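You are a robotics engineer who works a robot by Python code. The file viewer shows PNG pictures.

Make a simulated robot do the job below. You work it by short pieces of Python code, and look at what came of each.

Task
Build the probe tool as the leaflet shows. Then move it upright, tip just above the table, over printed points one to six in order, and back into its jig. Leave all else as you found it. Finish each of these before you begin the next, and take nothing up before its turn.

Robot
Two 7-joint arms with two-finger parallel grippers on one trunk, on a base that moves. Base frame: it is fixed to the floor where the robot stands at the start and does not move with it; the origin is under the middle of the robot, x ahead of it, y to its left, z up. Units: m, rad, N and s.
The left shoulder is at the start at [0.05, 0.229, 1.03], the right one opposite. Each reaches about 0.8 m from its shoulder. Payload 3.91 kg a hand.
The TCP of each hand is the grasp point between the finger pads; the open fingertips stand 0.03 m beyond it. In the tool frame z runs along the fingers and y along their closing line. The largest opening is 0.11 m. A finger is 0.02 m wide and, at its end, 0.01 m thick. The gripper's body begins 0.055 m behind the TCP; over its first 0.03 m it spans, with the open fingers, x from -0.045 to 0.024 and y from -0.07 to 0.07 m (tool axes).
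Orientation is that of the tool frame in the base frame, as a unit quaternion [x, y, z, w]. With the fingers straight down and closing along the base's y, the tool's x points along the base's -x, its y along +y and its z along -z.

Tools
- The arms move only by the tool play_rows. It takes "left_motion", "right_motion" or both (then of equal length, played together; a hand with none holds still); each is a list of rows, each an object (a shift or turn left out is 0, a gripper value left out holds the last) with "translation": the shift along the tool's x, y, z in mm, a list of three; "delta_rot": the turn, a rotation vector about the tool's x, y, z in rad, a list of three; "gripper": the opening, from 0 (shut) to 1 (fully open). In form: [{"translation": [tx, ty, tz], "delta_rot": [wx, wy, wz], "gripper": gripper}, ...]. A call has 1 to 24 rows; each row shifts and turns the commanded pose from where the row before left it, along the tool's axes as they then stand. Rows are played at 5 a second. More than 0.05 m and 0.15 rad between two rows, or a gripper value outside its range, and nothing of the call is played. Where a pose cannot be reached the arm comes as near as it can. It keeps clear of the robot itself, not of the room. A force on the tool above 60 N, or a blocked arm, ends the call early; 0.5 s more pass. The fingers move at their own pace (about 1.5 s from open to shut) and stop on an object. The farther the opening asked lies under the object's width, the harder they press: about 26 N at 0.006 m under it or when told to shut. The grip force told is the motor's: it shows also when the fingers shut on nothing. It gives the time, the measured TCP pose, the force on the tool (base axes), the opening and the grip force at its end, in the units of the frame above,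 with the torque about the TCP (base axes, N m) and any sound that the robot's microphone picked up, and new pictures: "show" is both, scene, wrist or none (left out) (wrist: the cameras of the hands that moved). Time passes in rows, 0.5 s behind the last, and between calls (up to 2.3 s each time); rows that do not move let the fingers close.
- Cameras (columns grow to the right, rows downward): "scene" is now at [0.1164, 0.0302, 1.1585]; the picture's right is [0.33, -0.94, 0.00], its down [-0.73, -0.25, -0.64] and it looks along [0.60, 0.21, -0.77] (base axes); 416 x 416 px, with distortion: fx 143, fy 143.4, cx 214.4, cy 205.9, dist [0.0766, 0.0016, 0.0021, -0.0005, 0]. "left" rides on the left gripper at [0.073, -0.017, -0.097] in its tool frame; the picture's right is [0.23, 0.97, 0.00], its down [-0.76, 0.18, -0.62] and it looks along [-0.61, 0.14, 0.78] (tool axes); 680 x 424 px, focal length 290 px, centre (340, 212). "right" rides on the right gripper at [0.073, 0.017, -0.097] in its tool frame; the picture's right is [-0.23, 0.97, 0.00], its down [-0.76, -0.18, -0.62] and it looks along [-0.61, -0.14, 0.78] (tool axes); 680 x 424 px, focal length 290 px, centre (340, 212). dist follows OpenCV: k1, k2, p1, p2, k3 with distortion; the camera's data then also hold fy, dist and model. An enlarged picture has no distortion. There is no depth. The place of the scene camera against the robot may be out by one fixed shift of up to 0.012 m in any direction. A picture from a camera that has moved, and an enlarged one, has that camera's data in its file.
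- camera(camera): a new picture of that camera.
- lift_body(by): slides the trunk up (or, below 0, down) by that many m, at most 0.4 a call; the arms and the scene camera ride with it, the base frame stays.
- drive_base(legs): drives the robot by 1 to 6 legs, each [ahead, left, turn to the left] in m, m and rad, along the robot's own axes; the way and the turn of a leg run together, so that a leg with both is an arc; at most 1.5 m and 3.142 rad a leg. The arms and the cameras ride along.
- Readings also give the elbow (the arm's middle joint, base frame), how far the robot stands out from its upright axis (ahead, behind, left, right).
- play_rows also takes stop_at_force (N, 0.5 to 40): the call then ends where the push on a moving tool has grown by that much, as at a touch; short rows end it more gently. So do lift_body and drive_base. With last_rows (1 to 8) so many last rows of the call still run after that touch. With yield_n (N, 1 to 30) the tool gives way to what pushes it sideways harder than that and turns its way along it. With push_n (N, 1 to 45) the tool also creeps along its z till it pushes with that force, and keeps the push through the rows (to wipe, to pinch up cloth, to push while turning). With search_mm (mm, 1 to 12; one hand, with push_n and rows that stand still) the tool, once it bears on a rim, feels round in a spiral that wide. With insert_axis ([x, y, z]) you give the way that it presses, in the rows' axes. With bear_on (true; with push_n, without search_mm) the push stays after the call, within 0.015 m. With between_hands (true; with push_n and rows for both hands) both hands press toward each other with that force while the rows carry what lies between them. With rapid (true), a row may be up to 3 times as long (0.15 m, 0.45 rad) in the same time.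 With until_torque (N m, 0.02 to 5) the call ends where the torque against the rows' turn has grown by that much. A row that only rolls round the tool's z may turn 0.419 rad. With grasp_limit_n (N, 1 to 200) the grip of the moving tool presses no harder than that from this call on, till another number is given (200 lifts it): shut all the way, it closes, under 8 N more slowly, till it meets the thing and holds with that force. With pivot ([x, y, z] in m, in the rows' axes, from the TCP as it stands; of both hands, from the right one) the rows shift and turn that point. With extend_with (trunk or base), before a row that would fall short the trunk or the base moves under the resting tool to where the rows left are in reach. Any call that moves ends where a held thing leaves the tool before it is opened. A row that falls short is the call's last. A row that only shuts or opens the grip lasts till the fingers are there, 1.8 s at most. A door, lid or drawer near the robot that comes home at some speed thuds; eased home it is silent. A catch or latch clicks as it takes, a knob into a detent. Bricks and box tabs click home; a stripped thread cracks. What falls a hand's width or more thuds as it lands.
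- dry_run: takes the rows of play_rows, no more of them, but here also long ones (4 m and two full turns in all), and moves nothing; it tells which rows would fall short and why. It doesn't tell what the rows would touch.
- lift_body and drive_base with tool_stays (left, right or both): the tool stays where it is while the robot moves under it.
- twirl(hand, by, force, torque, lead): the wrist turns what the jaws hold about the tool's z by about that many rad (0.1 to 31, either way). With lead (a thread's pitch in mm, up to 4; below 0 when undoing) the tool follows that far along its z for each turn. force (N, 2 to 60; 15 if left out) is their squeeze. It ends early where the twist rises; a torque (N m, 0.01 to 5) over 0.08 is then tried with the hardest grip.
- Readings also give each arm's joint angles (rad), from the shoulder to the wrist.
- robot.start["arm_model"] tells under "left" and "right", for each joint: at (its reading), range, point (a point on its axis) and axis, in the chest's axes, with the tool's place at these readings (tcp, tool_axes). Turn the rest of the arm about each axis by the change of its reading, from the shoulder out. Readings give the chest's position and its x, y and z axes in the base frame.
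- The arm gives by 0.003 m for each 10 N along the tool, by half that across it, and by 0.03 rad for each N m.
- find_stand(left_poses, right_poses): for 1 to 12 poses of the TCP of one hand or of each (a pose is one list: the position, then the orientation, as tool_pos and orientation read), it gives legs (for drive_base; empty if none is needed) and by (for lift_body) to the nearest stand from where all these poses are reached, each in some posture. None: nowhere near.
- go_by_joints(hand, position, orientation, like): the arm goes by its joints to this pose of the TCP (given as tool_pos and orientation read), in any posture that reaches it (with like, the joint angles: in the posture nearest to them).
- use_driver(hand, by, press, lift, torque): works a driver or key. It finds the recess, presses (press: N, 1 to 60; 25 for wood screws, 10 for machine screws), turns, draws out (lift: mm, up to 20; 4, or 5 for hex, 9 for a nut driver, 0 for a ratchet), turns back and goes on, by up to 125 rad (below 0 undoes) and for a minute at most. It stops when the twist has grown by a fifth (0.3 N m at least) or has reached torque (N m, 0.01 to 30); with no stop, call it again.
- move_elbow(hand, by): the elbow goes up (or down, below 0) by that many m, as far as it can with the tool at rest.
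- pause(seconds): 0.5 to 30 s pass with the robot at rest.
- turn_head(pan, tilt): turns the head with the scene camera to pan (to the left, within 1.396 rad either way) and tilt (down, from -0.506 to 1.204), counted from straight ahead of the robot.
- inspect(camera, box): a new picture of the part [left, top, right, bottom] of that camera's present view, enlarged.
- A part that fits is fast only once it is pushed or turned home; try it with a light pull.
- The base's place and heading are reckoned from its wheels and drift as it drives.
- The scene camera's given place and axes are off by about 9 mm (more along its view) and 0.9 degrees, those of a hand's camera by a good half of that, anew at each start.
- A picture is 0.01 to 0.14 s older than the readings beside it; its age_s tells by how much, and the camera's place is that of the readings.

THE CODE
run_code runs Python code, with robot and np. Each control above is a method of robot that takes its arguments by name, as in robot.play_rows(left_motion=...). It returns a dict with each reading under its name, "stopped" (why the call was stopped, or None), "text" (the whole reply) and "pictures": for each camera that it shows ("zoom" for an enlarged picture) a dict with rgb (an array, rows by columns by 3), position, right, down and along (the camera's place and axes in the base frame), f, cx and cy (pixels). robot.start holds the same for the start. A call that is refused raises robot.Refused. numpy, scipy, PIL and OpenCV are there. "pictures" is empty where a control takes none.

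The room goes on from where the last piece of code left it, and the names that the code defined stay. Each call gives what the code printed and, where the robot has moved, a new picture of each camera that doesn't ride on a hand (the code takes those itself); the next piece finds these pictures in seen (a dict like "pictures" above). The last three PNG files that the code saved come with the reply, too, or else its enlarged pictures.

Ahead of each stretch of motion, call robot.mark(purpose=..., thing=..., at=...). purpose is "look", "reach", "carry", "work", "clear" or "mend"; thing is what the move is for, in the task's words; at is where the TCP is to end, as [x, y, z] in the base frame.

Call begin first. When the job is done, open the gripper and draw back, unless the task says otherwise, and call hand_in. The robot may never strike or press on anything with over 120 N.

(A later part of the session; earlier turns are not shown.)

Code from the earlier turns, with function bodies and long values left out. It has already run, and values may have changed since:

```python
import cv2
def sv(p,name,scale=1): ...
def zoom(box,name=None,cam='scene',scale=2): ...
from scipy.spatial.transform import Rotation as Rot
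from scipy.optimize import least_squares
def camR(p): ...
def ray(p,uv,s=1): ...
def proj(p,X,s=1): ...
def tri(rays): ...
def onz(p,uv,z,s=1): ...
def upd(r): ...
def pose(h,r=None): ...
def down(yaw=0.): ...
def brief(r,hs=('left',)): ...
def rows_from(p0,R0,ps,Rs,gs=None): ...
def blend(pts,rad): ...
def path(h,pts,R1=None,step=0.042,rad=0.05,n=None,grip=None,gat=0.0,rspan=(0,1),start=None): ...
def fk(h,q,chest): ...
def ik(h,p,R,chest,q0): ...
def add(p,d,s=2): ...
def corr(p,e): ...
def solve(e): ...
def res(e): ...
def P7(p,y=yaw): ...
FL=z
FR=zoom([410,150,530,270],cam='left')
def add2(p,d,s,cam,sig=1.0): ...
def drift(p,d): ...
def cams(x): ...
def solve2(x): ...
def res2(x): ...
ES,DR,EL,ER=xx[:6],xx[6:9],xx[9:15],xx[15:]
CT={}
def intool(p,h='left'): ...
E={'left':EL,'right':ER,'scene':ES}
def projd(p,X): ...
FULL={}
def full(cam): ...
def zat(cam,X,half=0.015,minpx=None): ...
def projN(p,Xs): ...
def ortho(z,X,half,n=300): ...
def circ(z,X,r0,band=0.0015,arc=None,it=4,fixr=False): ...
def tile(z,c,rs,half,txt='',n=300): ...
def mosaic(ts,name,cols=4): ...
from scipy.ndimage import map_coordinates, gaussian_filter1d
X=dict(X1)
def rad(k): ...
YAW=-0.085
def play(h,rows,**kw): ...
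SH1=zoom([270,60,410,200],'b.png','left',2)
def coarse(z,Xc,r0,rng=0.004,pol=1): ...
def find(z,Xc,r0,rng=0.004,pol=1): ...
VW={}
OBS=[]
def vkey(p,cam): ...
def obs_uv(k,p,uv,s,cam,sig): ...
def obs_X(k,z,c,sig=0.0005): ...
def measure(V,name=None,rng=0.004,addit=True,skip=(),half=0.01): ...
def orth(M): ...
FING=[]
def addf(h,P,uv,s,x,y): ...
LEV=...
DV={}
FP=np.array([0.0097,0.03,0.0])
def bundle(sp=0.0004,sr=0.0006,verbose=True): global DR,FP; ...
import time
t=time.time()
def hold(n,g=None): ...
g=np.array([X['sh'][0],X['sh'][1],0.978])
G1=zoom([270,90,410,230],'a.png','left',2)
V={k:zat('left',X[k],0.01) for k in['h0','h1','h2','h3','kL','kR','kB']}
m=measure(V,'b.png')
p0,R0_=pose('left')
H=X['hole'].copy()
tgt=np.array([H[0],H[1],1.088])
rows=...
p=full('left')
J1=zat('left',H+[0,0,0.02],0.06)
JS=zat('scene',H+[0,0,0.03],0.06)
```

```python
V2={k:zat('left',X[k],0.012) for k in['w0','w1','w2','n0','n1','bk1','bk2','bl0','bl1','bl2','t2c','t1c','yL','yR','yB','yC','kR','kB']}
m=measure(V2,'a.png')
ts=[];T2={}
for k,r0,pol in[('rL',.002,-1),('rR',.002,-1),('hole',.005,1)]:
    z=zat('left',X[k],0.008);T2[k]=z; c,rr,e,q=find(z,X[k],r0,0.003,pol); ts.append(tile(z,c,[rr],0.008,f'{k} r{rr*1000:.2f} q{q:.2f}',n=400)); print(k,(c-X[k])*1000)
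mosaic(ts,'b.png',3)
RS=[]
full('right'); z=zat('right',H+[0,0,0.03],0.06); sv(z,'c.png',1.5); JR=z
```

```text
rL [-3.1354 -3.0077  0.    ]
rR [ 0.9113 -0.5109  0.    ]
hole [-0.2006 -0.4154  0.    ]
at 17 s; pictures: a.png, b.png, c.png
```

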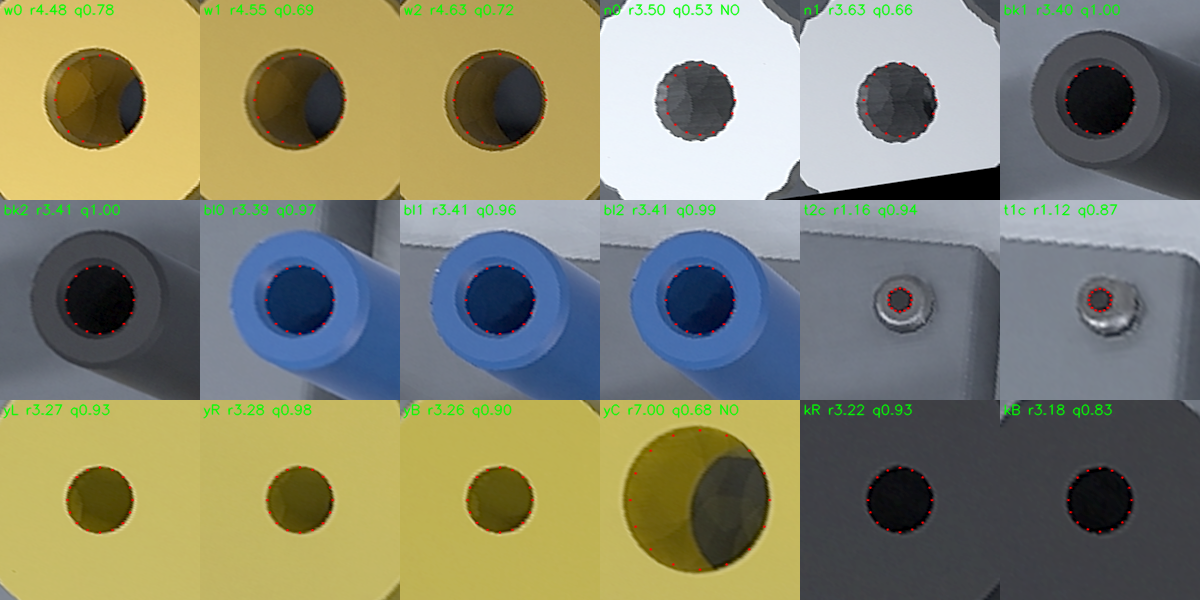

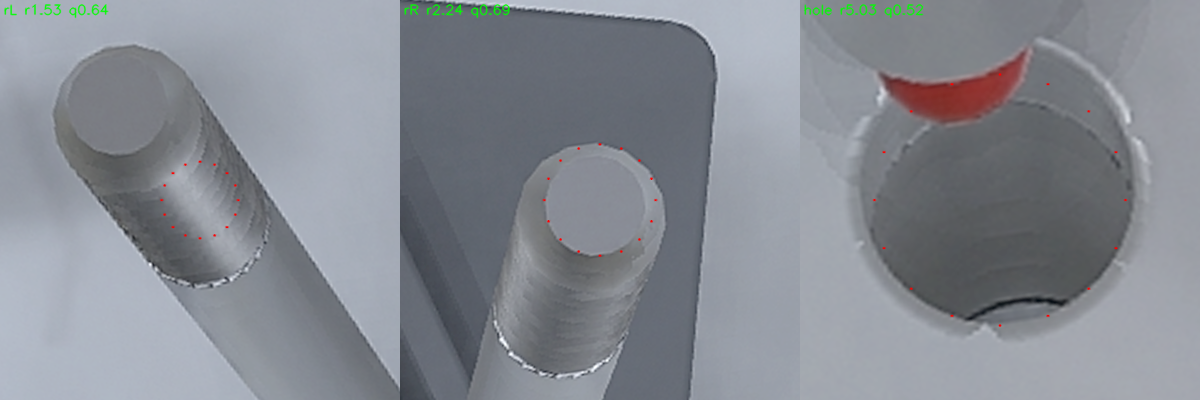

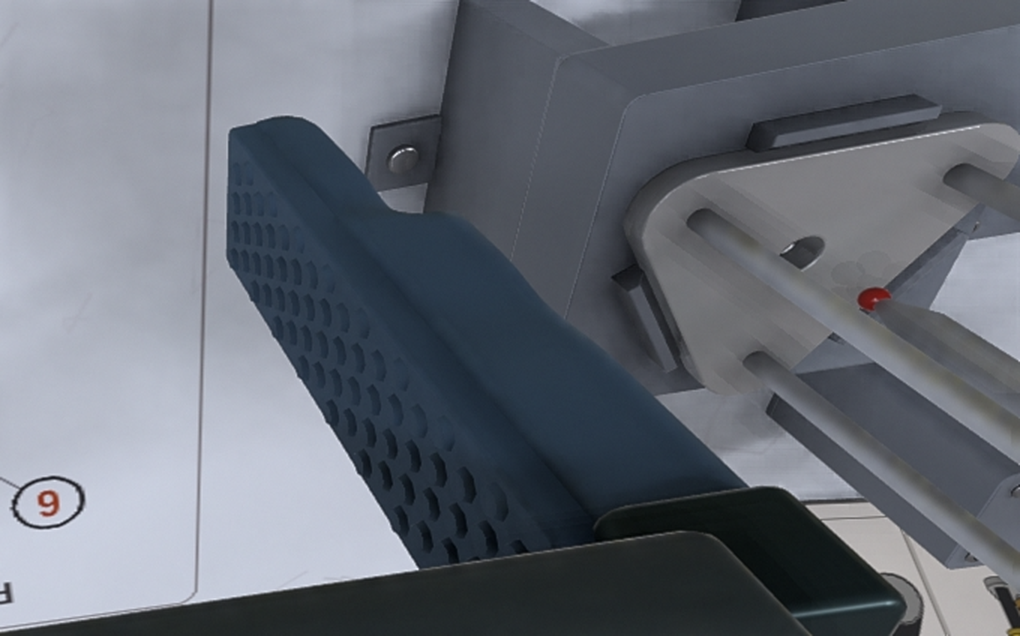

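```python
obs_X('rL',T2['rL'],X['rL']+[0.00073,0.0003,0]);obs_X('rR',T2['rR'],X['rR']+[0.00069,-0.00033,0]);obs_X('hole',T2['hole'],X['hole']+[0.00012,-0.00049,0])
obs_uv('hole',JS,(423,476),2,'scene',1);obs_uv('hole',JR,(802,253),1.5,'right',1.5)
obs_uv('rL',JS,(287,272),2,'scene',1.5);obs_uv('rR',JS,(511,231),2,'scene',1.5)
for k,uv in dict(P5=(77,8),P6=(270,195)).items(): obs_uv(k,FULL['left'],uv,1.5,'left',1.5 if k=='P6' else 4)
obs_uv('P6',JR,(48,502),1.5,'right',1.5)
addf('right',JR,(230,129),1.5,1,.055);addf('right',JR,(227,260),1.5,-1,.055)
bundle()
def cc(p,cam=None):
    cam=cam or p['cam']; q=corr(p,E[cam]); key=(cam,)+tuple(np.round(p['position'],4))+tuple(np.round(p['along'],4))
    if key in DV:
        d=DV[key];Rd=Rot.from_rotvec(d[:3]).as_matrix();q['position']=q['position']+d[3:]
        for k in('right','down','along'): q[k]=Rd@q[k]
    return q
print('ball',tri([ray(cc(JS),(416,442),2),ray(cc(JR),(874,299),1.5),ray(cc(J1),(683,420),2)]))
for k in ['hole','rL','rR','rB','bk0','bk1','bk2','w0','w1','w2']: print(k,X[k])
```

```text
rms 0.48099953700446424 E {'left': array([-4.2338, 11.4097,  1.4599, -0.338 ,  2.2298, -0.0817]), 'right': array([-4.3977,  6.465 , -5.5621,  0.0404, -0.6006,  1.3973]), 'scene': array([ 4.5285,  6.3912, -3.1361,  5.569 , -3.7385,  1.6351])} FP [0.0098 0.03   0.0009]
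left [ 0.4996 -0.0166  1.1251] [ 0.3364 -0.0155  0.5597 -0.1611  0.1126  0.5165]
left [ 0.7187 -0.1232  1.1217] [-0.2373  0.3425  0.3119 -0.4726 -0.312  -0.0172]
left [ 0.7238 -0.1223  1.075 ] [ 0.1733 -0.1978 -0.1981  0.2817  0.1116  0.1411]
left [ 0.5818 -0.2359  1.1855] [-0.1208 -0.0564 -0.7328  0.0374 -0.0187 -0.6746]
scene [ 0.3575 -0.1755  1.3963] [-0.0135 -0.0971  0.0441  0.1022  0.0392  0.0525]
right [ 0.4559 -0.4293  1.1263] [ 0.119  -0.0862 -0.0203  0.0601  0.0791  0.1582]
bad []
ball (array([ 0.6548, -0.224 ,  0.9147]), [0.4143105174548179, 0.42287940169474575, 0.17495771875020177])
hole [ 0.655  -0.2248  0.8926]
rL [ 0.6408 -0.1939  1.0334]
rR [ 0.6357 -0.2528  1.0333]
rB [ 0.689  -0.2278  1.0333]
bk0 [0.6696 0.0405 0.8568]
bk1 [ 0.6649 -0.0144  0.8568]
bk2 [ 0.6601 -0.0693  0.8568]
w0 [0.6329 0.0376 0.8172]
w1 [ 0.6277 -0.0209  0.8172]
w2 [ 0.6082 -0.0649  0.8171]
at 17 s; pictures: none, as the robot has not moved
```

```python
p0,_=pose('left'); c=p0+[0.0,-0.0007,-0.008]
rows=path('left',[c,[c[0],c[1],0.9855]],down(YAW),step=0.015,rad=0.003)
r=play('left',rows,stop_at_force=7)
p=full('left');z=zat('left',H+[0,0,0.01],0.05); sv(z,'a.png',1.5)
full('right');z=zat('right',H+[0,0,0.01],0.05); sv(z,'b.png',1.5)
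```

```text
t=21.2 stopped=None
 left p=[ 0.6563 -0.2251  0.9867] rot=[ 0.002 -0.002 -0.088] F=[0.3, -0.5, -1.4] T=[-0.03, -0.01, 0.02] w=0.0072 gf=25.9 q=[1.269, 0.089, -1.456, 1.475, 1.262, -1.628, 1.347]
left joints allow a turn about the tool's z of: [4.363, -1.92]
at 21 s; pictures: scene, a.png, b.png
```

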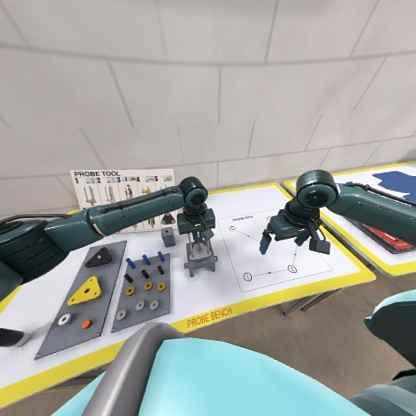

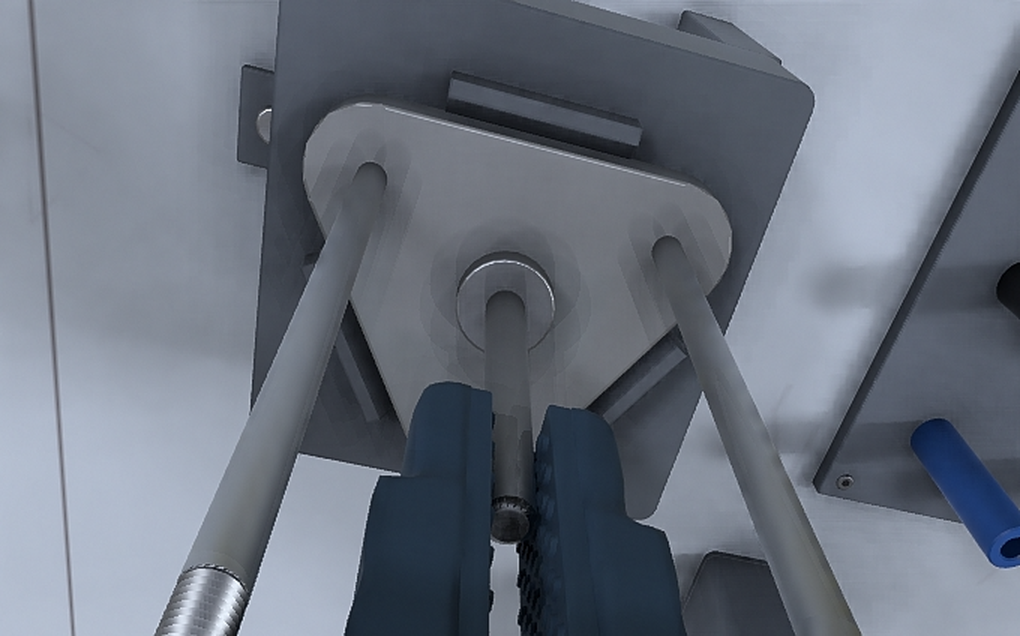

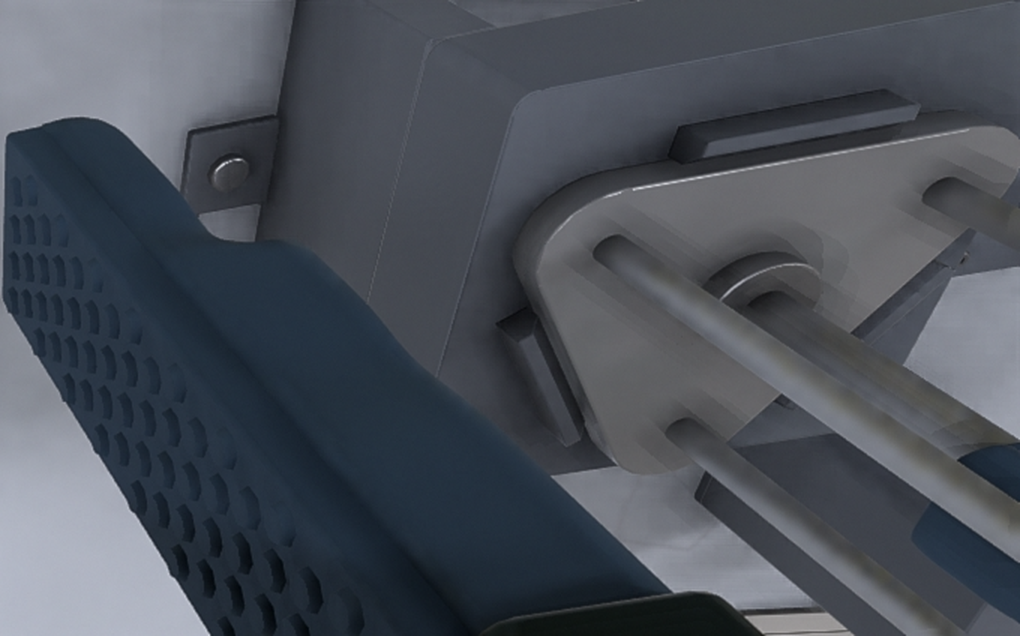

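```python
def go(h,rows,**kw):
    r=None
    for i in range(0,len(rows),24):
        r=play(h,rows[i:i+24],**kw)
        if r['stopped']: break
    return r
def leave_to(k,z,gopen,gnext,yaw=YAW,ztop=1.085,h='left',dx=0):
    p0,_=pose(h); t=np.array([X[k][0]+dx,X[k][1],z]); d=(t-p0)*[1,1,0]; d/=np.linalg.norm(d)
    top=np.array([p0[0],p0[1],ztop+0.02]); mid=p0*[1,1,0]+d*0.115+[0,0,ztop+0.005]
    pts=[top,mid,t+[0,0,0.05],t] if np.linalg.norm((t-p0)[:2])>0.2 else [top,np.array([t[0],t[1],ztop+0.01]),t]
    return hold(1,gopen)+path(h,pts,down(yaw),step=0.045,rad=[0.035,0.06,0.05],grip=gnext,gat=0.3,rspan=(0.25,0.9))
robot.mark(purpose='clear',thing='probe shaft',at=[X['bk2'][0],X['bk2'][1],0.915])
rows=leave_to('bk2',0.915,0.15,0.28); print(len(rows),robot.dry_run(left_motion=rows)['text'])
r=go('left',rows)
p=full('left');sv(p,'a.png',1.5)
def visible(cam,k):
    u,v=projd(corr(FULL[cam],E[cam]),X[k]); return 15<u<665 and 12<v<(215+0.11*(u-90)-8 if cam=='left' else 225+0.11*(590-u)-8)
GONE=set()
def survey(ks=None,name='b.png',cam='left'):
    full(cam); ks=ks or ['bk0','bk1','bk2','bl0','bl1','bl2','w0','w1','w2','t2a','t2b','t2c','t2d','t1a','t1b','t1c','t1d','yL','yR','yB','kL','kR','kB','h0','h1','h2','h3','bush']
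    V={k:zat(cam,X[k],0.011) for k in ks if k not in GONE and visible(cam,k)}
    m=measure(V,name,rng=0.003); print({k:((v[0]-X[k])[:2]*1000).round(1).tolist() for k,v in m.items() if v[2]>0.6}); return m
m=survey()
```

```text
13 every row is in reach
t=24.5 stopped=None
 left p=[ 0.66   -0.0716  0.9125] rot=[ 0.    -0.004 -0.082] F=[-0.6, -0.8, 0.2] T=[0.03, -0.02, -0.01] w=0.031 gf=0.1 q=[1.127, 0.548, -1.506, 1.759, 1.164, -1.478, 1.21]
left joints allow a turn about the tool's z of: [4.189, -2.269]
{'bk0': [0.7, -0.4], 'bk1': [0.7, -0.8], 'bk2': [0.7, -1.2], 'bl2': [1.2, -1.2], 'w0': [0.2, -1.0], 'w1': [0.1, -1.2], 'w2': [0.3, -1.2], 'yR': [0.4, 0.1], 'yB': [0.9, 0.4]}
at 24 s; pictures: scene, a.png, b.png
```

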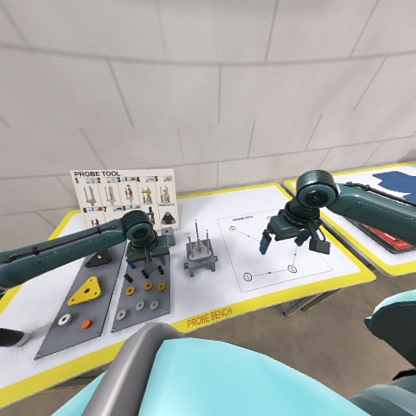

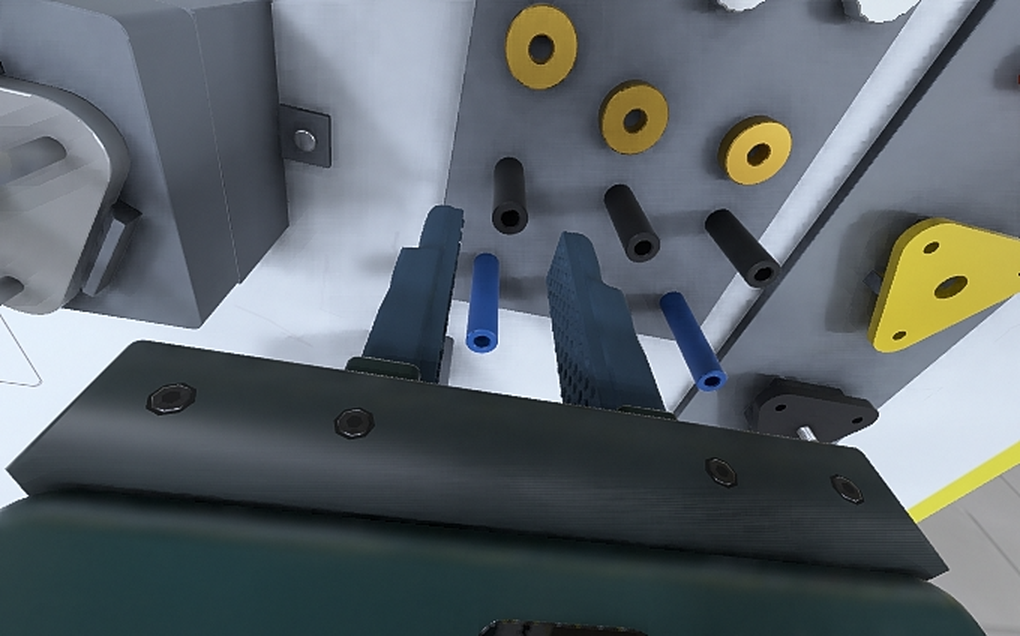

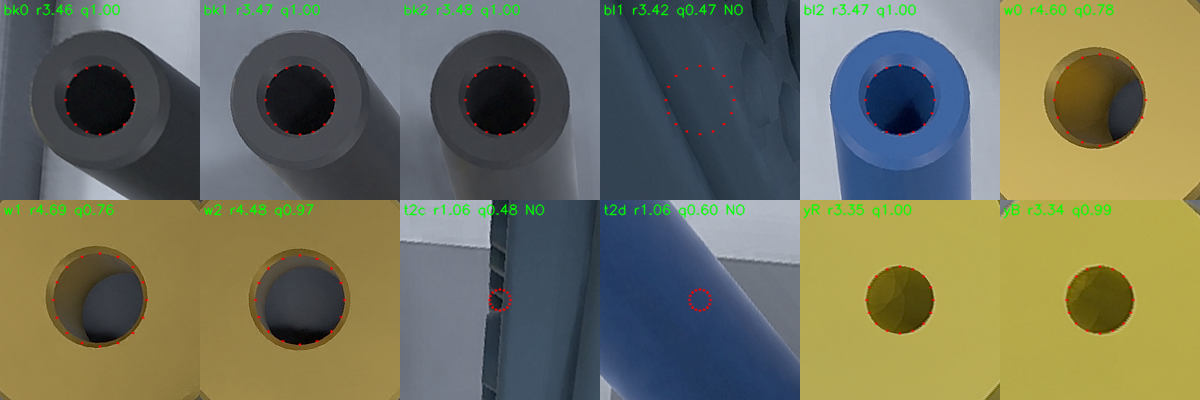

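```python
bundle(sp=0.0007,sr=0.001)
def true_tcp(h='left',p=None):
    p=p or FULL[h]; key=(h,)+tuple(np.round(p['position'],4))+tuple(np.round(p['along'],4)); d=DV.get(key,np.zeros(6))
    Rc=Rot.from_rotvec(d[:3]).as_matrix()@camR(p); Rt=Rc@CT[h][1].T
    return np.array(p['position'])+d[3:]-Rt@CT[h][0],Rot.from_matrix(Rt)
for v in VW:
    if v[0]=='left':
        t,Rm,_=VW[v]; p={'position':t,'right':Rm[:,0],'down':Rm[:,1],'along':np.array(v[4:7])}
        a,b=true_tcp('left',p); print(a,(b*down().inv()).as_rotvec())
print(X['bk2'],X['hole'])
full('scene');z=zat('scene',H+[0,0,0.05],0.07); sv(z,'c.png',2)
```

```text
rms 0.47232323847972235 E {'left': array([-3.9203, 11.4124,  1.6024, -0.3453,  2.2322,  0.1892]), 'right': array([-4.5718,  6.156 , -5.3934,  0.0455, -0.6455,  1.4863]), 'scene': array([ 4.6804,  6.4308, -3.1122,  5.5847, -3.6582,  1.8157])} FP [0.0098 0.03   0.0009]
left [ 0.7187 -0.1232  1.1217] [-0.2286  0.3871  0.363  -0.5734 -0.5815  0.1864]
left [ 0.7238 -0.1223  1.075 ] [ 0.2419 -0.1851 -0.1815  0.16   -0.1577  0.3616]
left [ 0.5818 -0.2359  1.1855] [ 0.1296 -0.2598 -0.668   0.018  -0.2236 -0.6818]
scene [ 0.3575 -0.1755  1.3963] [-0.1033 -0.0943  0.0408  0.1725 -0.004   0.069 ]
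right [ 0.4559 -0.4293  1.1263] [ 0.2257 -0.1223 -0.0532  0.0957  0.1558  0.3106]
left [ 0.5844 -0.0838  1.0098] [-0.0781  0.2786 -0.5941 -0.1272  1.0566 -0.7849]
bad []
[ 0.5733 -0.0053  1.0292] [-0.0024 -0.0009 -0.0711]
[ 0.7917 -0.1124  1.025 ] [ 0.004   0.0037 -0.0837]
[ 0.7972 -0.1118  0.9781] [-0.0035  0.0069 -0.0837]
[ 0.6555 -0.2249  1.088 ] [ 0.0031  0.0023 -0.0845]
[ 0.6582 -0.0712  0.9124] [ 0.0022 -0.001  -0.079 ]
[ 0.6602 -0.0696  0.857 ] [ 0.655  -0.225   0.8928]
at 24 s; pictures: c.png
```

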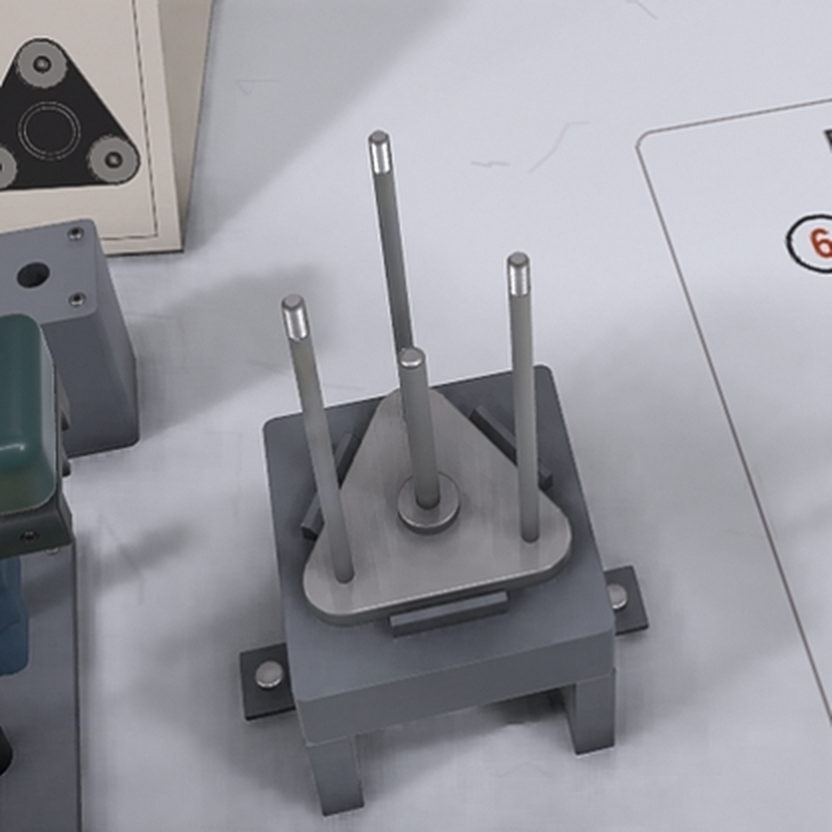

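```python
d=down(YAW).inv().apply([0.0015,0.0026,0.0024]); CT['left']=(CT['left'][0],Rot.from_rotvec(d).as_matrix()@CT['left'][1])
obs_uv('rL',z,(292,302),2,'scene',1);obs_uv('rR',z,(517,259),2,'scene',1);obs_uv('rB',z,(378,137),2,'scene',1);obs_uv('h1',z,(77,299),2,'scene',1);obs_uv('h2',z,(76,234),2,'scene',1)
bundle(sp=0.0007,sr=0.001,verbose=False); print(E['left']*1000,FP,X['bk2'],X['rB'])
def resect(pairs,p,sp=0.0008,sr=0.001):
    """pairs: (known point, measured point on the same level); stores this view's pose correction"""
    cam=p['cam']; q=corr(p,E[cam]); Rc=camR(q); o=q['position']
    def f(d):
        R2=Rot.from_rotvec(d[:3]).as_matrix()@Rc; out=[]
        for Xk,c,sg in pairs:
            a=Rc.T@(c-o); b=R2.T@(Xk-o-d[3:]); out.append((a[:2]/a[2]-b[:2]/b[2])/sg)
        return np.r_[np.ravel(out),d/([sr]*3+[sp]*3)]
    s=least_squares(f,np.zeros(6),x_scale=0.001,loss='soft_l1',f_scale=2); DV[vkey(p,cam)]=s.x; return s.x,np.abs(s.fun[:-6]).max()
def grasp(k,ztcp,yaw=YAW,off=(0,0),gopen=None,thing='',g=0.0,h='left',**kw):
    st=true_tcp(h); t=np.array([X[k][0]+off[0],X[k][1]+off[1],ztcp])
    rows=path(h,[t+[0,0,min(0.022,(st[0][2]-ztcp)*0.6)],t],down(yaw),step=0.02,rad=0.012,start=st,grip=gopen,rspan=(0,0.6))+hold(1,g)
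    robot.mark(purpose='reach',thing=thing,at=t.round(4).tolist())
    return play(h,rows,**kw)
r=grasp('bk2',0.8745,thing='black spacer')
m=survey(['bk0','bk1','bl2','bl0','w0','w1','w2','yR','yB'])
print(resect([(X[k],v[0],0.0006) for k,v in m.items() if v[2]>0.8],FULL['left'])); GP=true_tcp(); print(GP[0],(GP[1]*down().inv()).as_rotvec())
z=zoom([270,90,410,230],'a.png','left',1.5)
```

```text
[-4.0307 10.7881  2.4787 -0.7071  2.5399  0.2541] [0.0098 0.03   0.0009] [ 0.6605 -0.0699  0.8571] [ 0.6893 -0.2283  1.0335]
t=26.1 stopped=None
 left p=[ 0.6604 -0.0704  0.875 ] rot=[-0.002  0.002 -0.082] F=[0.4, -0.3, 0.8] T=[-0.01, -0.01, 0.01] w=0.0127 gf=26.0 q=[1.068, 0.531, -1.531, 1.682, 1.115, -1.41, 1.173]
left joints allow a turn about the tool's z of: [4.189, -2.618]
{'bk0': [-1.0, -1.4], 'bk1': [-0.9, -1.5], 'w0': [-1.1, -1.7], 'w1': [-0.9, -1.8], 'w2': [-0.9, -1.6], 'yB': [-1.1, -1.3]}
(array([-0.0001, -0.0002, -0.001 ,  0.0009,  0.0016, -0.0001]), np.float64(0.5438584480070101))
[ 0.6604 -0.0699  0.8757] [-0.003   0.0026 -0.0813]
at 26 s; pictures: scene, b.png, a.png
```

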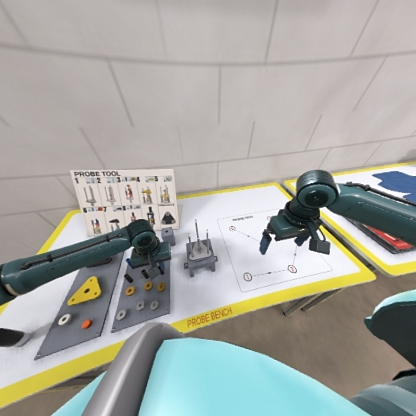

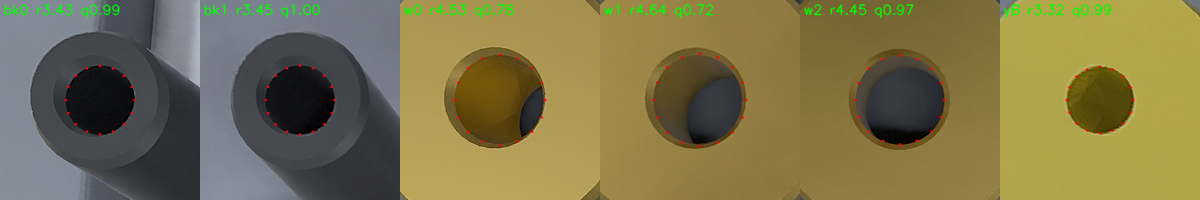

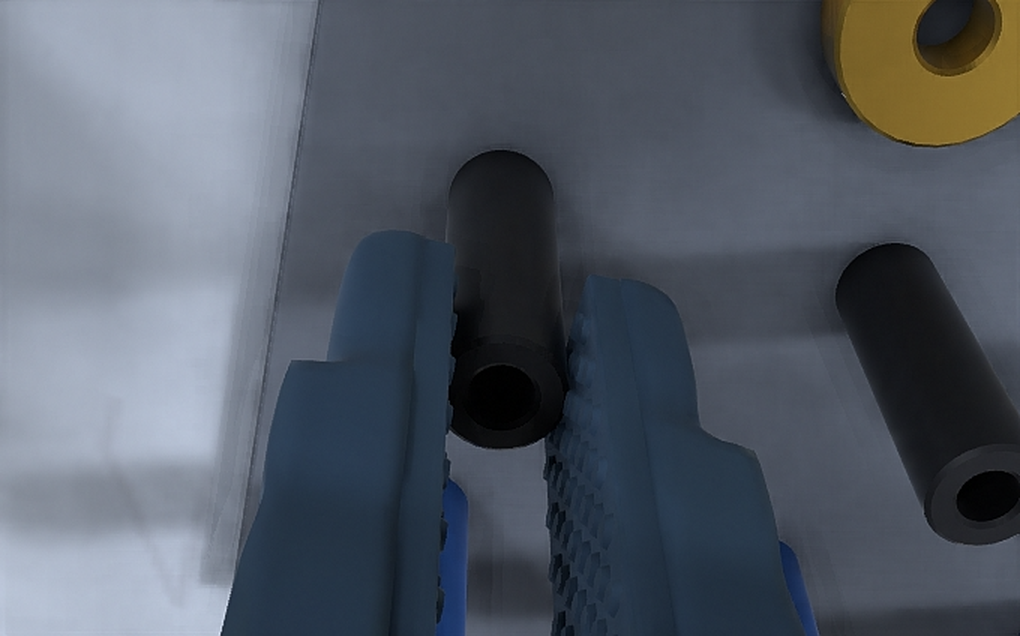

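```python
def ortho(z,X,half,n=300):
    p=cc(z); g=np.linspace(half,-half,n)
    G=np.stack(np.broadcast_arrays(X[0]+g[:,None],X[1]+g[None,:],X[2]),-1); uv=projN(p,G).astype(np.float32)
    return cv2.remap(z['rgb'],uv[...,0],uv[...,1],cv2.INTER_CUBIC)
def circ(z,X,r0,band=0.0015,arc=None,it=4,fixr=False,pol=0,minband=0.0004):
    p=cc(z); im=cv2.GaussianBlur(z['rgb'].astype(np.float32),(0,0),0.8); c=np.array(X,float); rr=r0
    th=np.linspace(0,2*np.pi,90,endpoint=False) if arc is None else np.linspace(arc[0],arc[1],70)
    dv=np.stack([np.cos(th),np.sin(th),0*th],1)
    for i in range(it):
        b=band if i==0 else max(band/2**i,min(minband,band)); t=np.linspace(-b,b,61)
        uv=projN(p,c+dv[:,None,:]*(rr+t)[None,:,None])
        pr=np.stack([map_coordinates(im[...,k],[uv[...,1],uv[...,0]],order=1,mode='nearest') for k in range(3)],-1)
        gg=gaussian_filter1d(np.sqrt(pr+5),1.5,axis=1,order=1); g=np.linalg.norm(gg,axis=2) if pol==0 else gg.sum(2)*pol
        g[:,:2]=g.min();g[:,-2:]=g.min()
        j=g.argmax(1); P=c[:2]+dv[:,:2]*(rr+t[j])[:,None]
        f=lambda x:np.r_[(np.linalg.norm(P-x[:2],axis=1)-(r0 if fixr else x[2]))*1000,(x[2]-r0)*100]
        s=least_squares(f,np.r_[c[:2],rr],loss='cauchy',f_scale=0.1,x_scale=0.001); c[:2]=s.x[:2]; rr=r0 if fixr else s.x[2]
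    e=np.abs(s.fun[:-1]); return c,rr,float(np.median(e)),float(np.mean(e<0.15))
def obs_X(k,z,c,sig=0.0005):
    p=cc(z); v=camR(p).T@(c-p['position']); OBS.append((k,vkey(z,z['cam']),v[:2]/v[2],sig))
def resect(pairs,p,sp=0.001,sr=0.0007):
    cam=p['cam']; q=corr(p,E[cam]); Rc=camR(q); o=q['position']; q1=cc(p)
    rays_=[camR(q1).T@(c-q1['position']) for _,c,_ in pairs]
    def f(d):
        R2=Rot.from_rotvec(d[:3]).as_matrix()@Rc; out=[]
        for (Xk,c,sg),a in zip(pairs,rays_):
            b=R2.T@(Xk-o-d[3:]); out.append((a[:2]/a[2]-b[:2]/b[2])/sg)
        return np.r_[np.ravel(out),d/([sr]*3+[sp]*3)]
    s=least_squares(f,np.zeros(6),x_scale=0.001,loss='soft_l1',f_scale=2); DV[vkey(p,cam)]=s.x; return (s.x*1000).round(2),round(np.abs(s.fun[:-6]).max(),1)
def totool(P,h='left'):
    t,R=true_tcp(h); return R.inv().apply(np.array(P)-t)
def toworld(v,h='left'):
    t,R=true_tcp(h); return t+R.apply(v)
ZTR=0.8058
def inhand_tube(top,zb,ro=0.007,ri=0.0034,name='a.png'):
    z=zat('left',(np.array(top)+[top[0],top[1],zb])/2,0.03)
    c1,r1,e,q1=find(z,top,ri,0.002)
    c2,r2,e,q2=circ(z,[c1[0],c1[1],zb],ro,band=0.002,arc=(np.pi-1.05,np.pi+1.05),fixr=True)
    ts=[tile(z,c1,[r1],0.01,f'top r{r1*1000:.2f} q{q1:.2f}'),tile(z,c2,[r2],0.01,f'bot q{q2:.2f}')]
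    if name: mosaic(ts,name)
    a,b=totool(c1),totool(c2); print('in hand top',a*1000,'bottom',b*1000,q1,q2); return a,b,ts
full('left'); TOP,BOT,_=inhand_tube(X['bk2'],ZTR)
GONE.add('bk2')
def carry_to(T,zbot,bot,thing,yaw=YAW,lift=None,h='left',final=None,step=0.04):
    st=true_tcp(h); R1=down(yaw); t=np.array([T[0],T[1],zbot])-R1.apply(bot); p0=st[0]
    d=(t-p0)*[1,1,0]; L_=np.linalg.norm(d); d/=L_
    zl=lift if lift is not None else p0[2]+0.09
    pts=[[p0[0],p0[1],zl],t-d*min(0.10,L_*0.8)+[0,0,0.012],t]
    rows=path(h,pts,R1,step=step,rad=[0.03,0.05],start=st,rspan=(0.15,0.85))
    robot.mark(purpose='carry',thing=thing,at=[round(t[0],4),round(t[1],4),final or round(t[2],4)])
    return go(h,rows)
r=carry_to(X['rB'],X['rB'][2]+0.02,BOT,'black spacer',final=0.985)
p=full('left');sv(p,'c.png',1.5)
```

```text
in hand top [ 0.0798 -0.1159 18.5492] bottom [-1.2927  0.4583 69.883 ] 0.8 1.0
t=28.8 stopped=None
 left p=[ 0.6859 -0.2268  1.1239] rot=[-0.002  0.002 -0.082] F=[0.7, 0.5, 0.3] T=[0.02, 0.02, 0.0] w=0.0127 gf=26.5 q=[1.604, 0.058, -1.424, 1.353, 1.574, -1.724, 1.288]
left joints allow a turn about the tool's z of: [4.189, -1.745]
at 29 s; pictures: scene, a.png, c.png
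```

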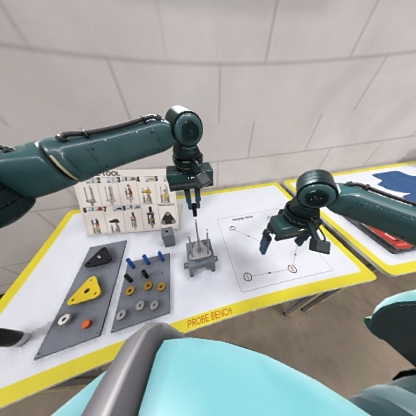

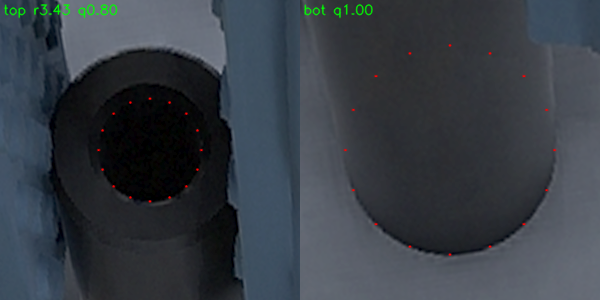

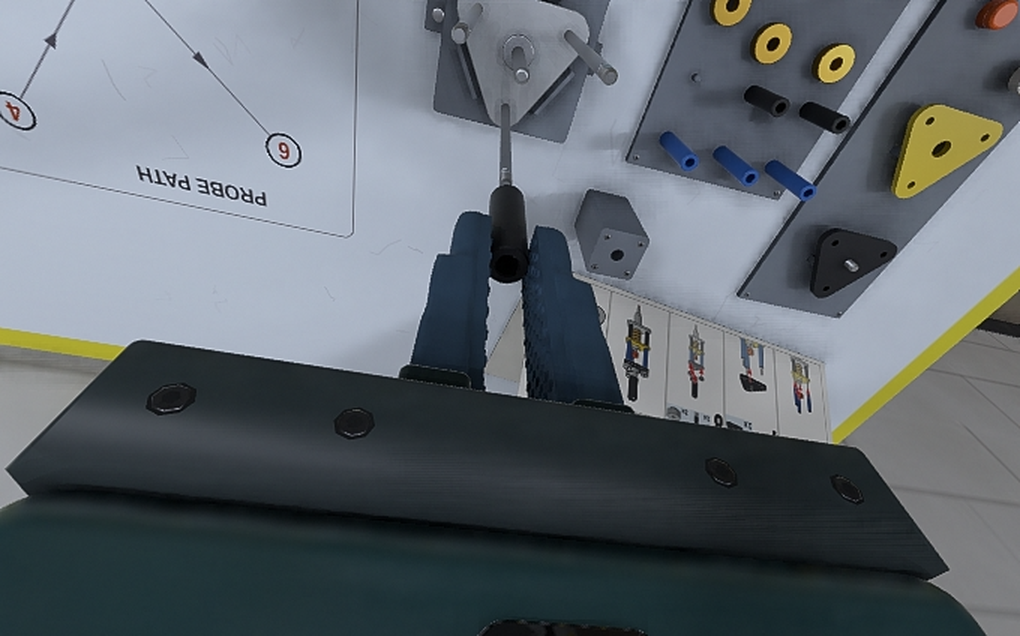

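```python
def findtip(z,Xc,r0=0.002,rng=0.002,arc=None):
    half=rng+r0+0.001; n=int(2*half/0.00005)|1; px=2*half/(n-1)
    im=cv2.GaussianBlur(ortho(z,Xc,half,n).astype(np.float32).mean(2),(0,0),1.5)
    gy,gx=np.gradient(im); mag=np.hypot(gx,gy); k_=np.percentile(mag,60)+1e-3; ux,uy=gx/(mag+k_),gy/(mag+k_)
    th=np.linspace(0,2*np.pi,72,endpoint=False) if arc is None else np.linspace(*arc,40)
    k=int(rng/px); c0=n//2; S=np.zeros((2*k+1,2*k+1))
    for a in th:
        di,dj=-np.cos(a),-np.sin(a); i,j=int(round(c0+di*r0/px)),int(round(c0+dj*r0/px))
        S+=np.abs(uy[i-k:i+k+1,j-k:j+k+1]*di+ux[i-k:i+k+1,j-k:j+k+1]*dj)**2
    S=cv2.GaussianBlur(S,(0,0),1); i,j=np.unravel_index(S.argmax(),S.shape); c=np.array(Xc)+[-(i-k)*px,-(j-k)*px,0]
    return circ(z,c,r0,band=0.00025,it=2,arc=arc,fixr=True)
def look_jig(tips=('rL','rR','rB'),extra=('bl0','bl1','bl2','bk0','bk1','w2','t2c','h0','h1','h2','h3','yR','yB','kR'),name='a.png',addit=True):
    full('left'); V={k:zat('left',X[k],0.011) for k in extra if k not in GONE and visible('left',k)}
    m=measure(V,None,rng=0.003,addit=False); good={k:v for k,v in m.items() if v[2]>0.85 and abs(v[1]-rad(k))<0.0004}
    pairs=[(X[k],v[0],0.001) for k,v in good.items()]
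    if addit:
        for k,v in good.items(): obs_X(k,V[k],v[0])
    if len(pairs)>=2: print('resect',list(good),resect(pairs,FULL['left'])); pairs=[(X[k],find(V[k],X[k],rad(k),0.001)[0],0.001) for k in good]
    ts=[];out={}
    for k in tips:
        if not visible('left',k): continue
        z=zat('left',X[k],0.008); r0=0.0028 if k=='st' else 0.002; c,rr,e,q=findtip(z,X[k],r0); out[k]=c
        ts.append(tile(z,c,[rr],0.006,f'{k} q{q:.2f} {((c-X[k])[:2]*1000).round(1)}',n=300))
        if q>0.8 and k!='st':
            pairs.append((X[k],c,0.0007))
            if addit: obs_X(k,z,c,0.0006)
    q1=cc(FULL['left']); dirs={k:camR(q1).T@(c-q1['position']) for k,c in out.items()}
    print('resect',resect(pairs,FULL['left'])); q2=cc(FULL['left'])
    for k,v in dirs.items():
        d=camR(q2)@v; out[k]=q2['position']+d*(X[k][2]-q2['position'][2])/d[2]; print(k,'seen - model',((out[k]-X[k])*1000).round(2))
    return out,ts
X['st']=np.array([X['hole'][0],X['hole'][1],0.9774])
out,ts=look_jig(tips=('rL','rR','st'))
a,b,t2=inhand_tube(toworld(TOP),toworld(BOT)[2],name=None); mosaic(ts+t2,'a.png',5)
print(true_tcp()[0],toworld(b),X['rB'])
z=zat('left',X['rB']+[0,0,0.01],0.02); sv(z,'b.png',1.5)
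full('scene');z=zat('scene',X['rB']+[0,0,0.03],0.02); sv(z,'c.png',2); ZS=z
```

```text
resect ['bl0', 'bl1', 'bl2', 'bk0', 'bk1', 't2c', 'h0', 'h1', 'h2', 'h3', 'yR', 'yB', 'kR'] (array([ 0.19, -0.06, -0.45,  0.42, -0.68,  0.84]), np.float64(0.9))
resect (array([ 0.11, -0.12, -0.61,  0.42, -0.44,  0.62]), np.float64(1.0))
rL seen - model [-0.01  0.01  0.  ]
rR seen - model [ 0.02 -0.05  0.  ]
st seen - model [-0.51  0.22  0.  ]
in hand top [ 0.1196 -0.1861 18.5495] bottom [-1.3474  0.4005 69.8829] 0.7777777777777778 1.0
[ 0.6869 -0.2283  1.1237] [ 0.688  -0.2281  1.0538] [ 0.6893 -0.2283  1.0335]
at 29 s; pictures: a.png, b.png, c.png
```

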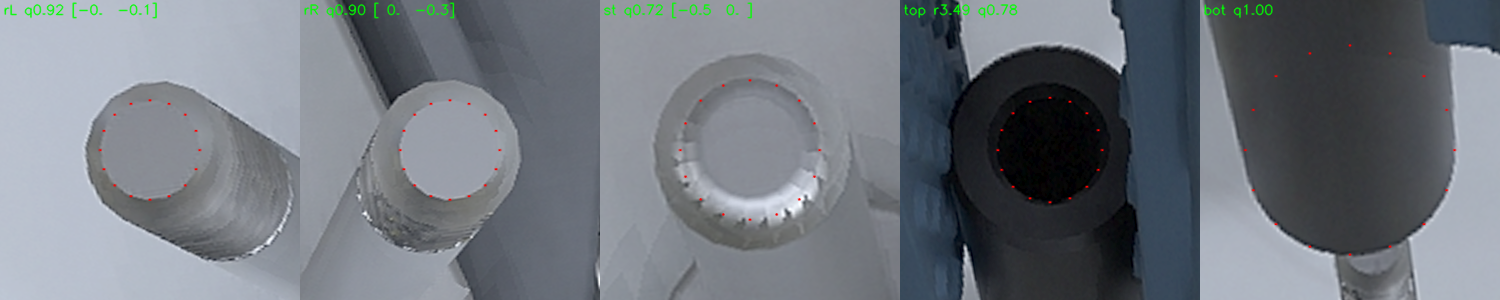

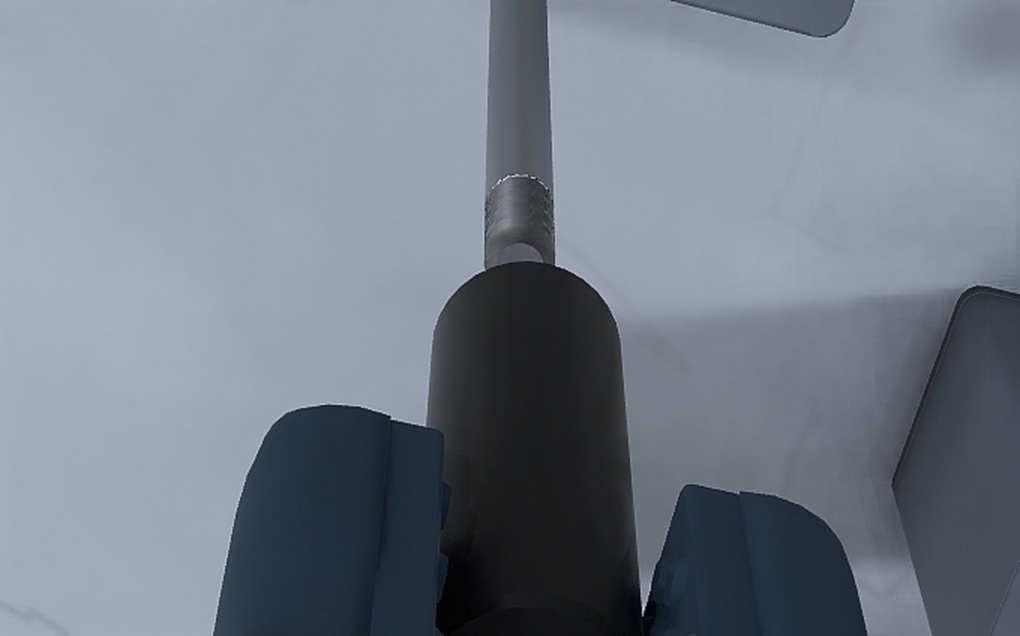

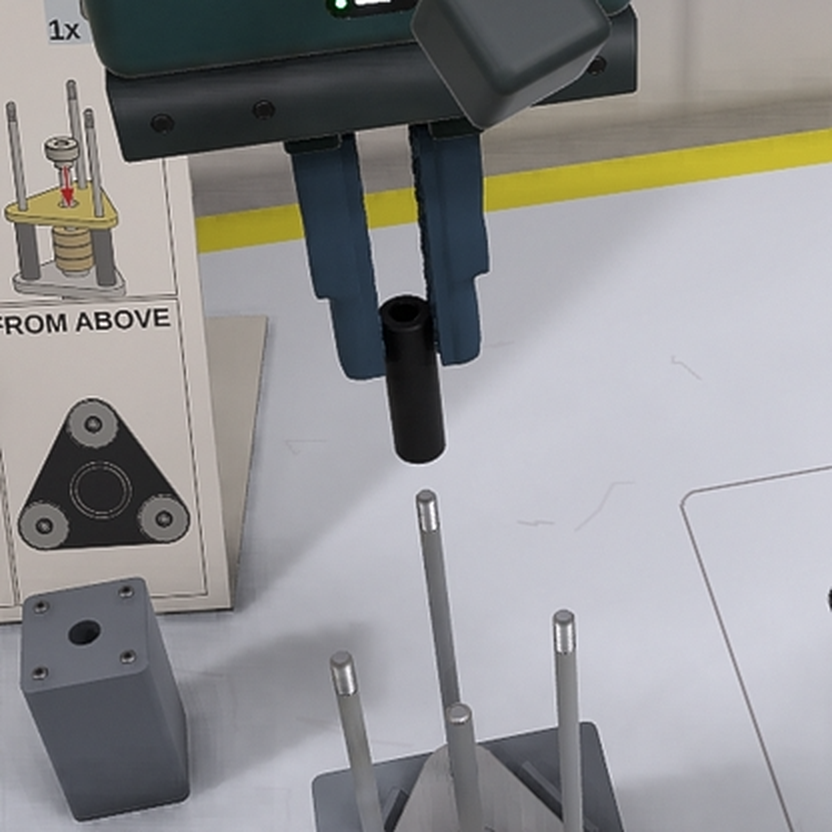

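```python
def rim_height(k,ro,z0):
    z=zat('left',(X[k]+[X[k][0],X[k][1],z0])/2,0.035); o=cc(z)['position']; a=np.arctan2(o[1]-X[k][1],o[0]-X[k][0])
    c,rr,e,q=circ(z,[X[k][0],X[k][1],z0],ro,band=0.002,arc=(a-1,a+1),fixr=True); d=c-o
    s=np.dot(X[k][:2]-o[:2],d[:2])/np.dot(d[:2],d[:2]); P_=o+d*s; print(k,'rim z',P_[2],'lateral',(P_-X[k])[:2]*1000,q); return P_[2]
for k in('bk1','bl2','bl1'): rim_height(k,0.007,0.807)
```

```text
bk1 rim z 0.808331794505376 lateral [ 0.0043 -0.001 ] 1.0
bl2 rim z 0.8080717257466288 lateral [-0.0117  0.0069] 1.0
bl1 rim z 0.8082144893703906 lateral [ 0.0265 -0.0122] 0.9714285714285714
at 29 s; pictures: 207_zoom.png, 208_zoom.png, 209_zoom.png
```

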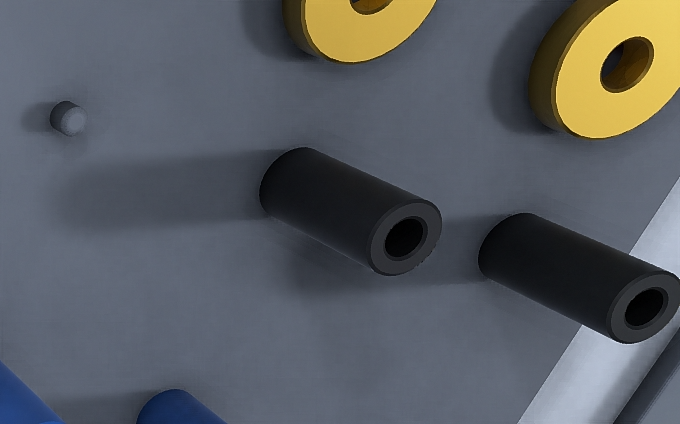

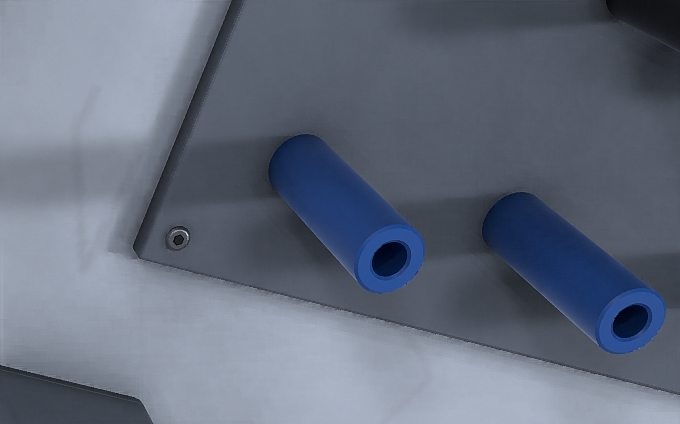

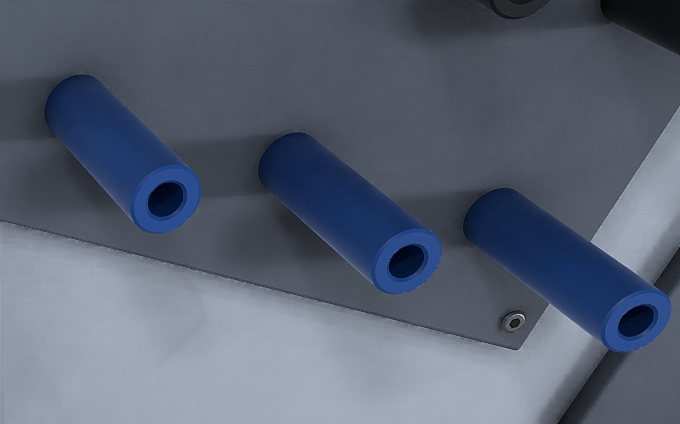

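```python
ZRIM=0.8082
def thread(T,bot,top,zend,yaw=YAW,force=10,h='left',drop=0.010,step=0.02):
    st=true_tcp(h); R1=down(yaw); off=R1.apply(bot*0.7+top*0.3); t=np.array([T[0]-off[0],T[1]-off[1],st[0][2]-drop])
    print('correction mm',((t-st[0])*1000).round(2))
    r1=path(h,[t],R1,n=2,start=st); r2=path(h,[[t[0],t[1],zend]],R1,step=step,start=(t,R1))
    return play(h,r1+r2,stop_at_force=force)
a,b,t2=inhand_tube(toworld(TOP),toworld(BOT)[2]+0.0024,name=None)
r=thread(X['rB'],b,a,0.986)
p=full('left');sv(p,'a.png',1.5)
full('right');z=zat('right',H+[0,0,0.02],0.06); sv(z,'b.png',1.5)
```

```text
in hand top [ 0.0949 -0.1591 18.5493] bottom [-0.4451  0.1532 67.487 ] 0.8555555555555555 1.0
correction mm [  2.11  -0.02 -10.  ]
t=31.2 stopped=stopped in row 5 (left hand): the force on the tool changed by as much as was asked; the commanded pose now lies on the row's line, as far along as the tool got
 left p=[ 0.6901 -0.2269  1.0889] rot=[ 0.006 -0.008 -0.09 ] F=[-0.5, 0.4, 0.1] T=[-0.02, 0.0, 0.03] w=0.0127 gf=26.6 q=[1.545, 0.061, -1.459, 1.358, 1.511, -1.676, 1.276]
left joints allow a turn about the tool's z of: [4.189, -1.745]
stopped in row 5 (left hand): the force on the tool changed by as much as was asked; the commanded pose now lies on the row's line, as far along as the tool got
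at 31 s; pictures: scene, a.png, b.png
```

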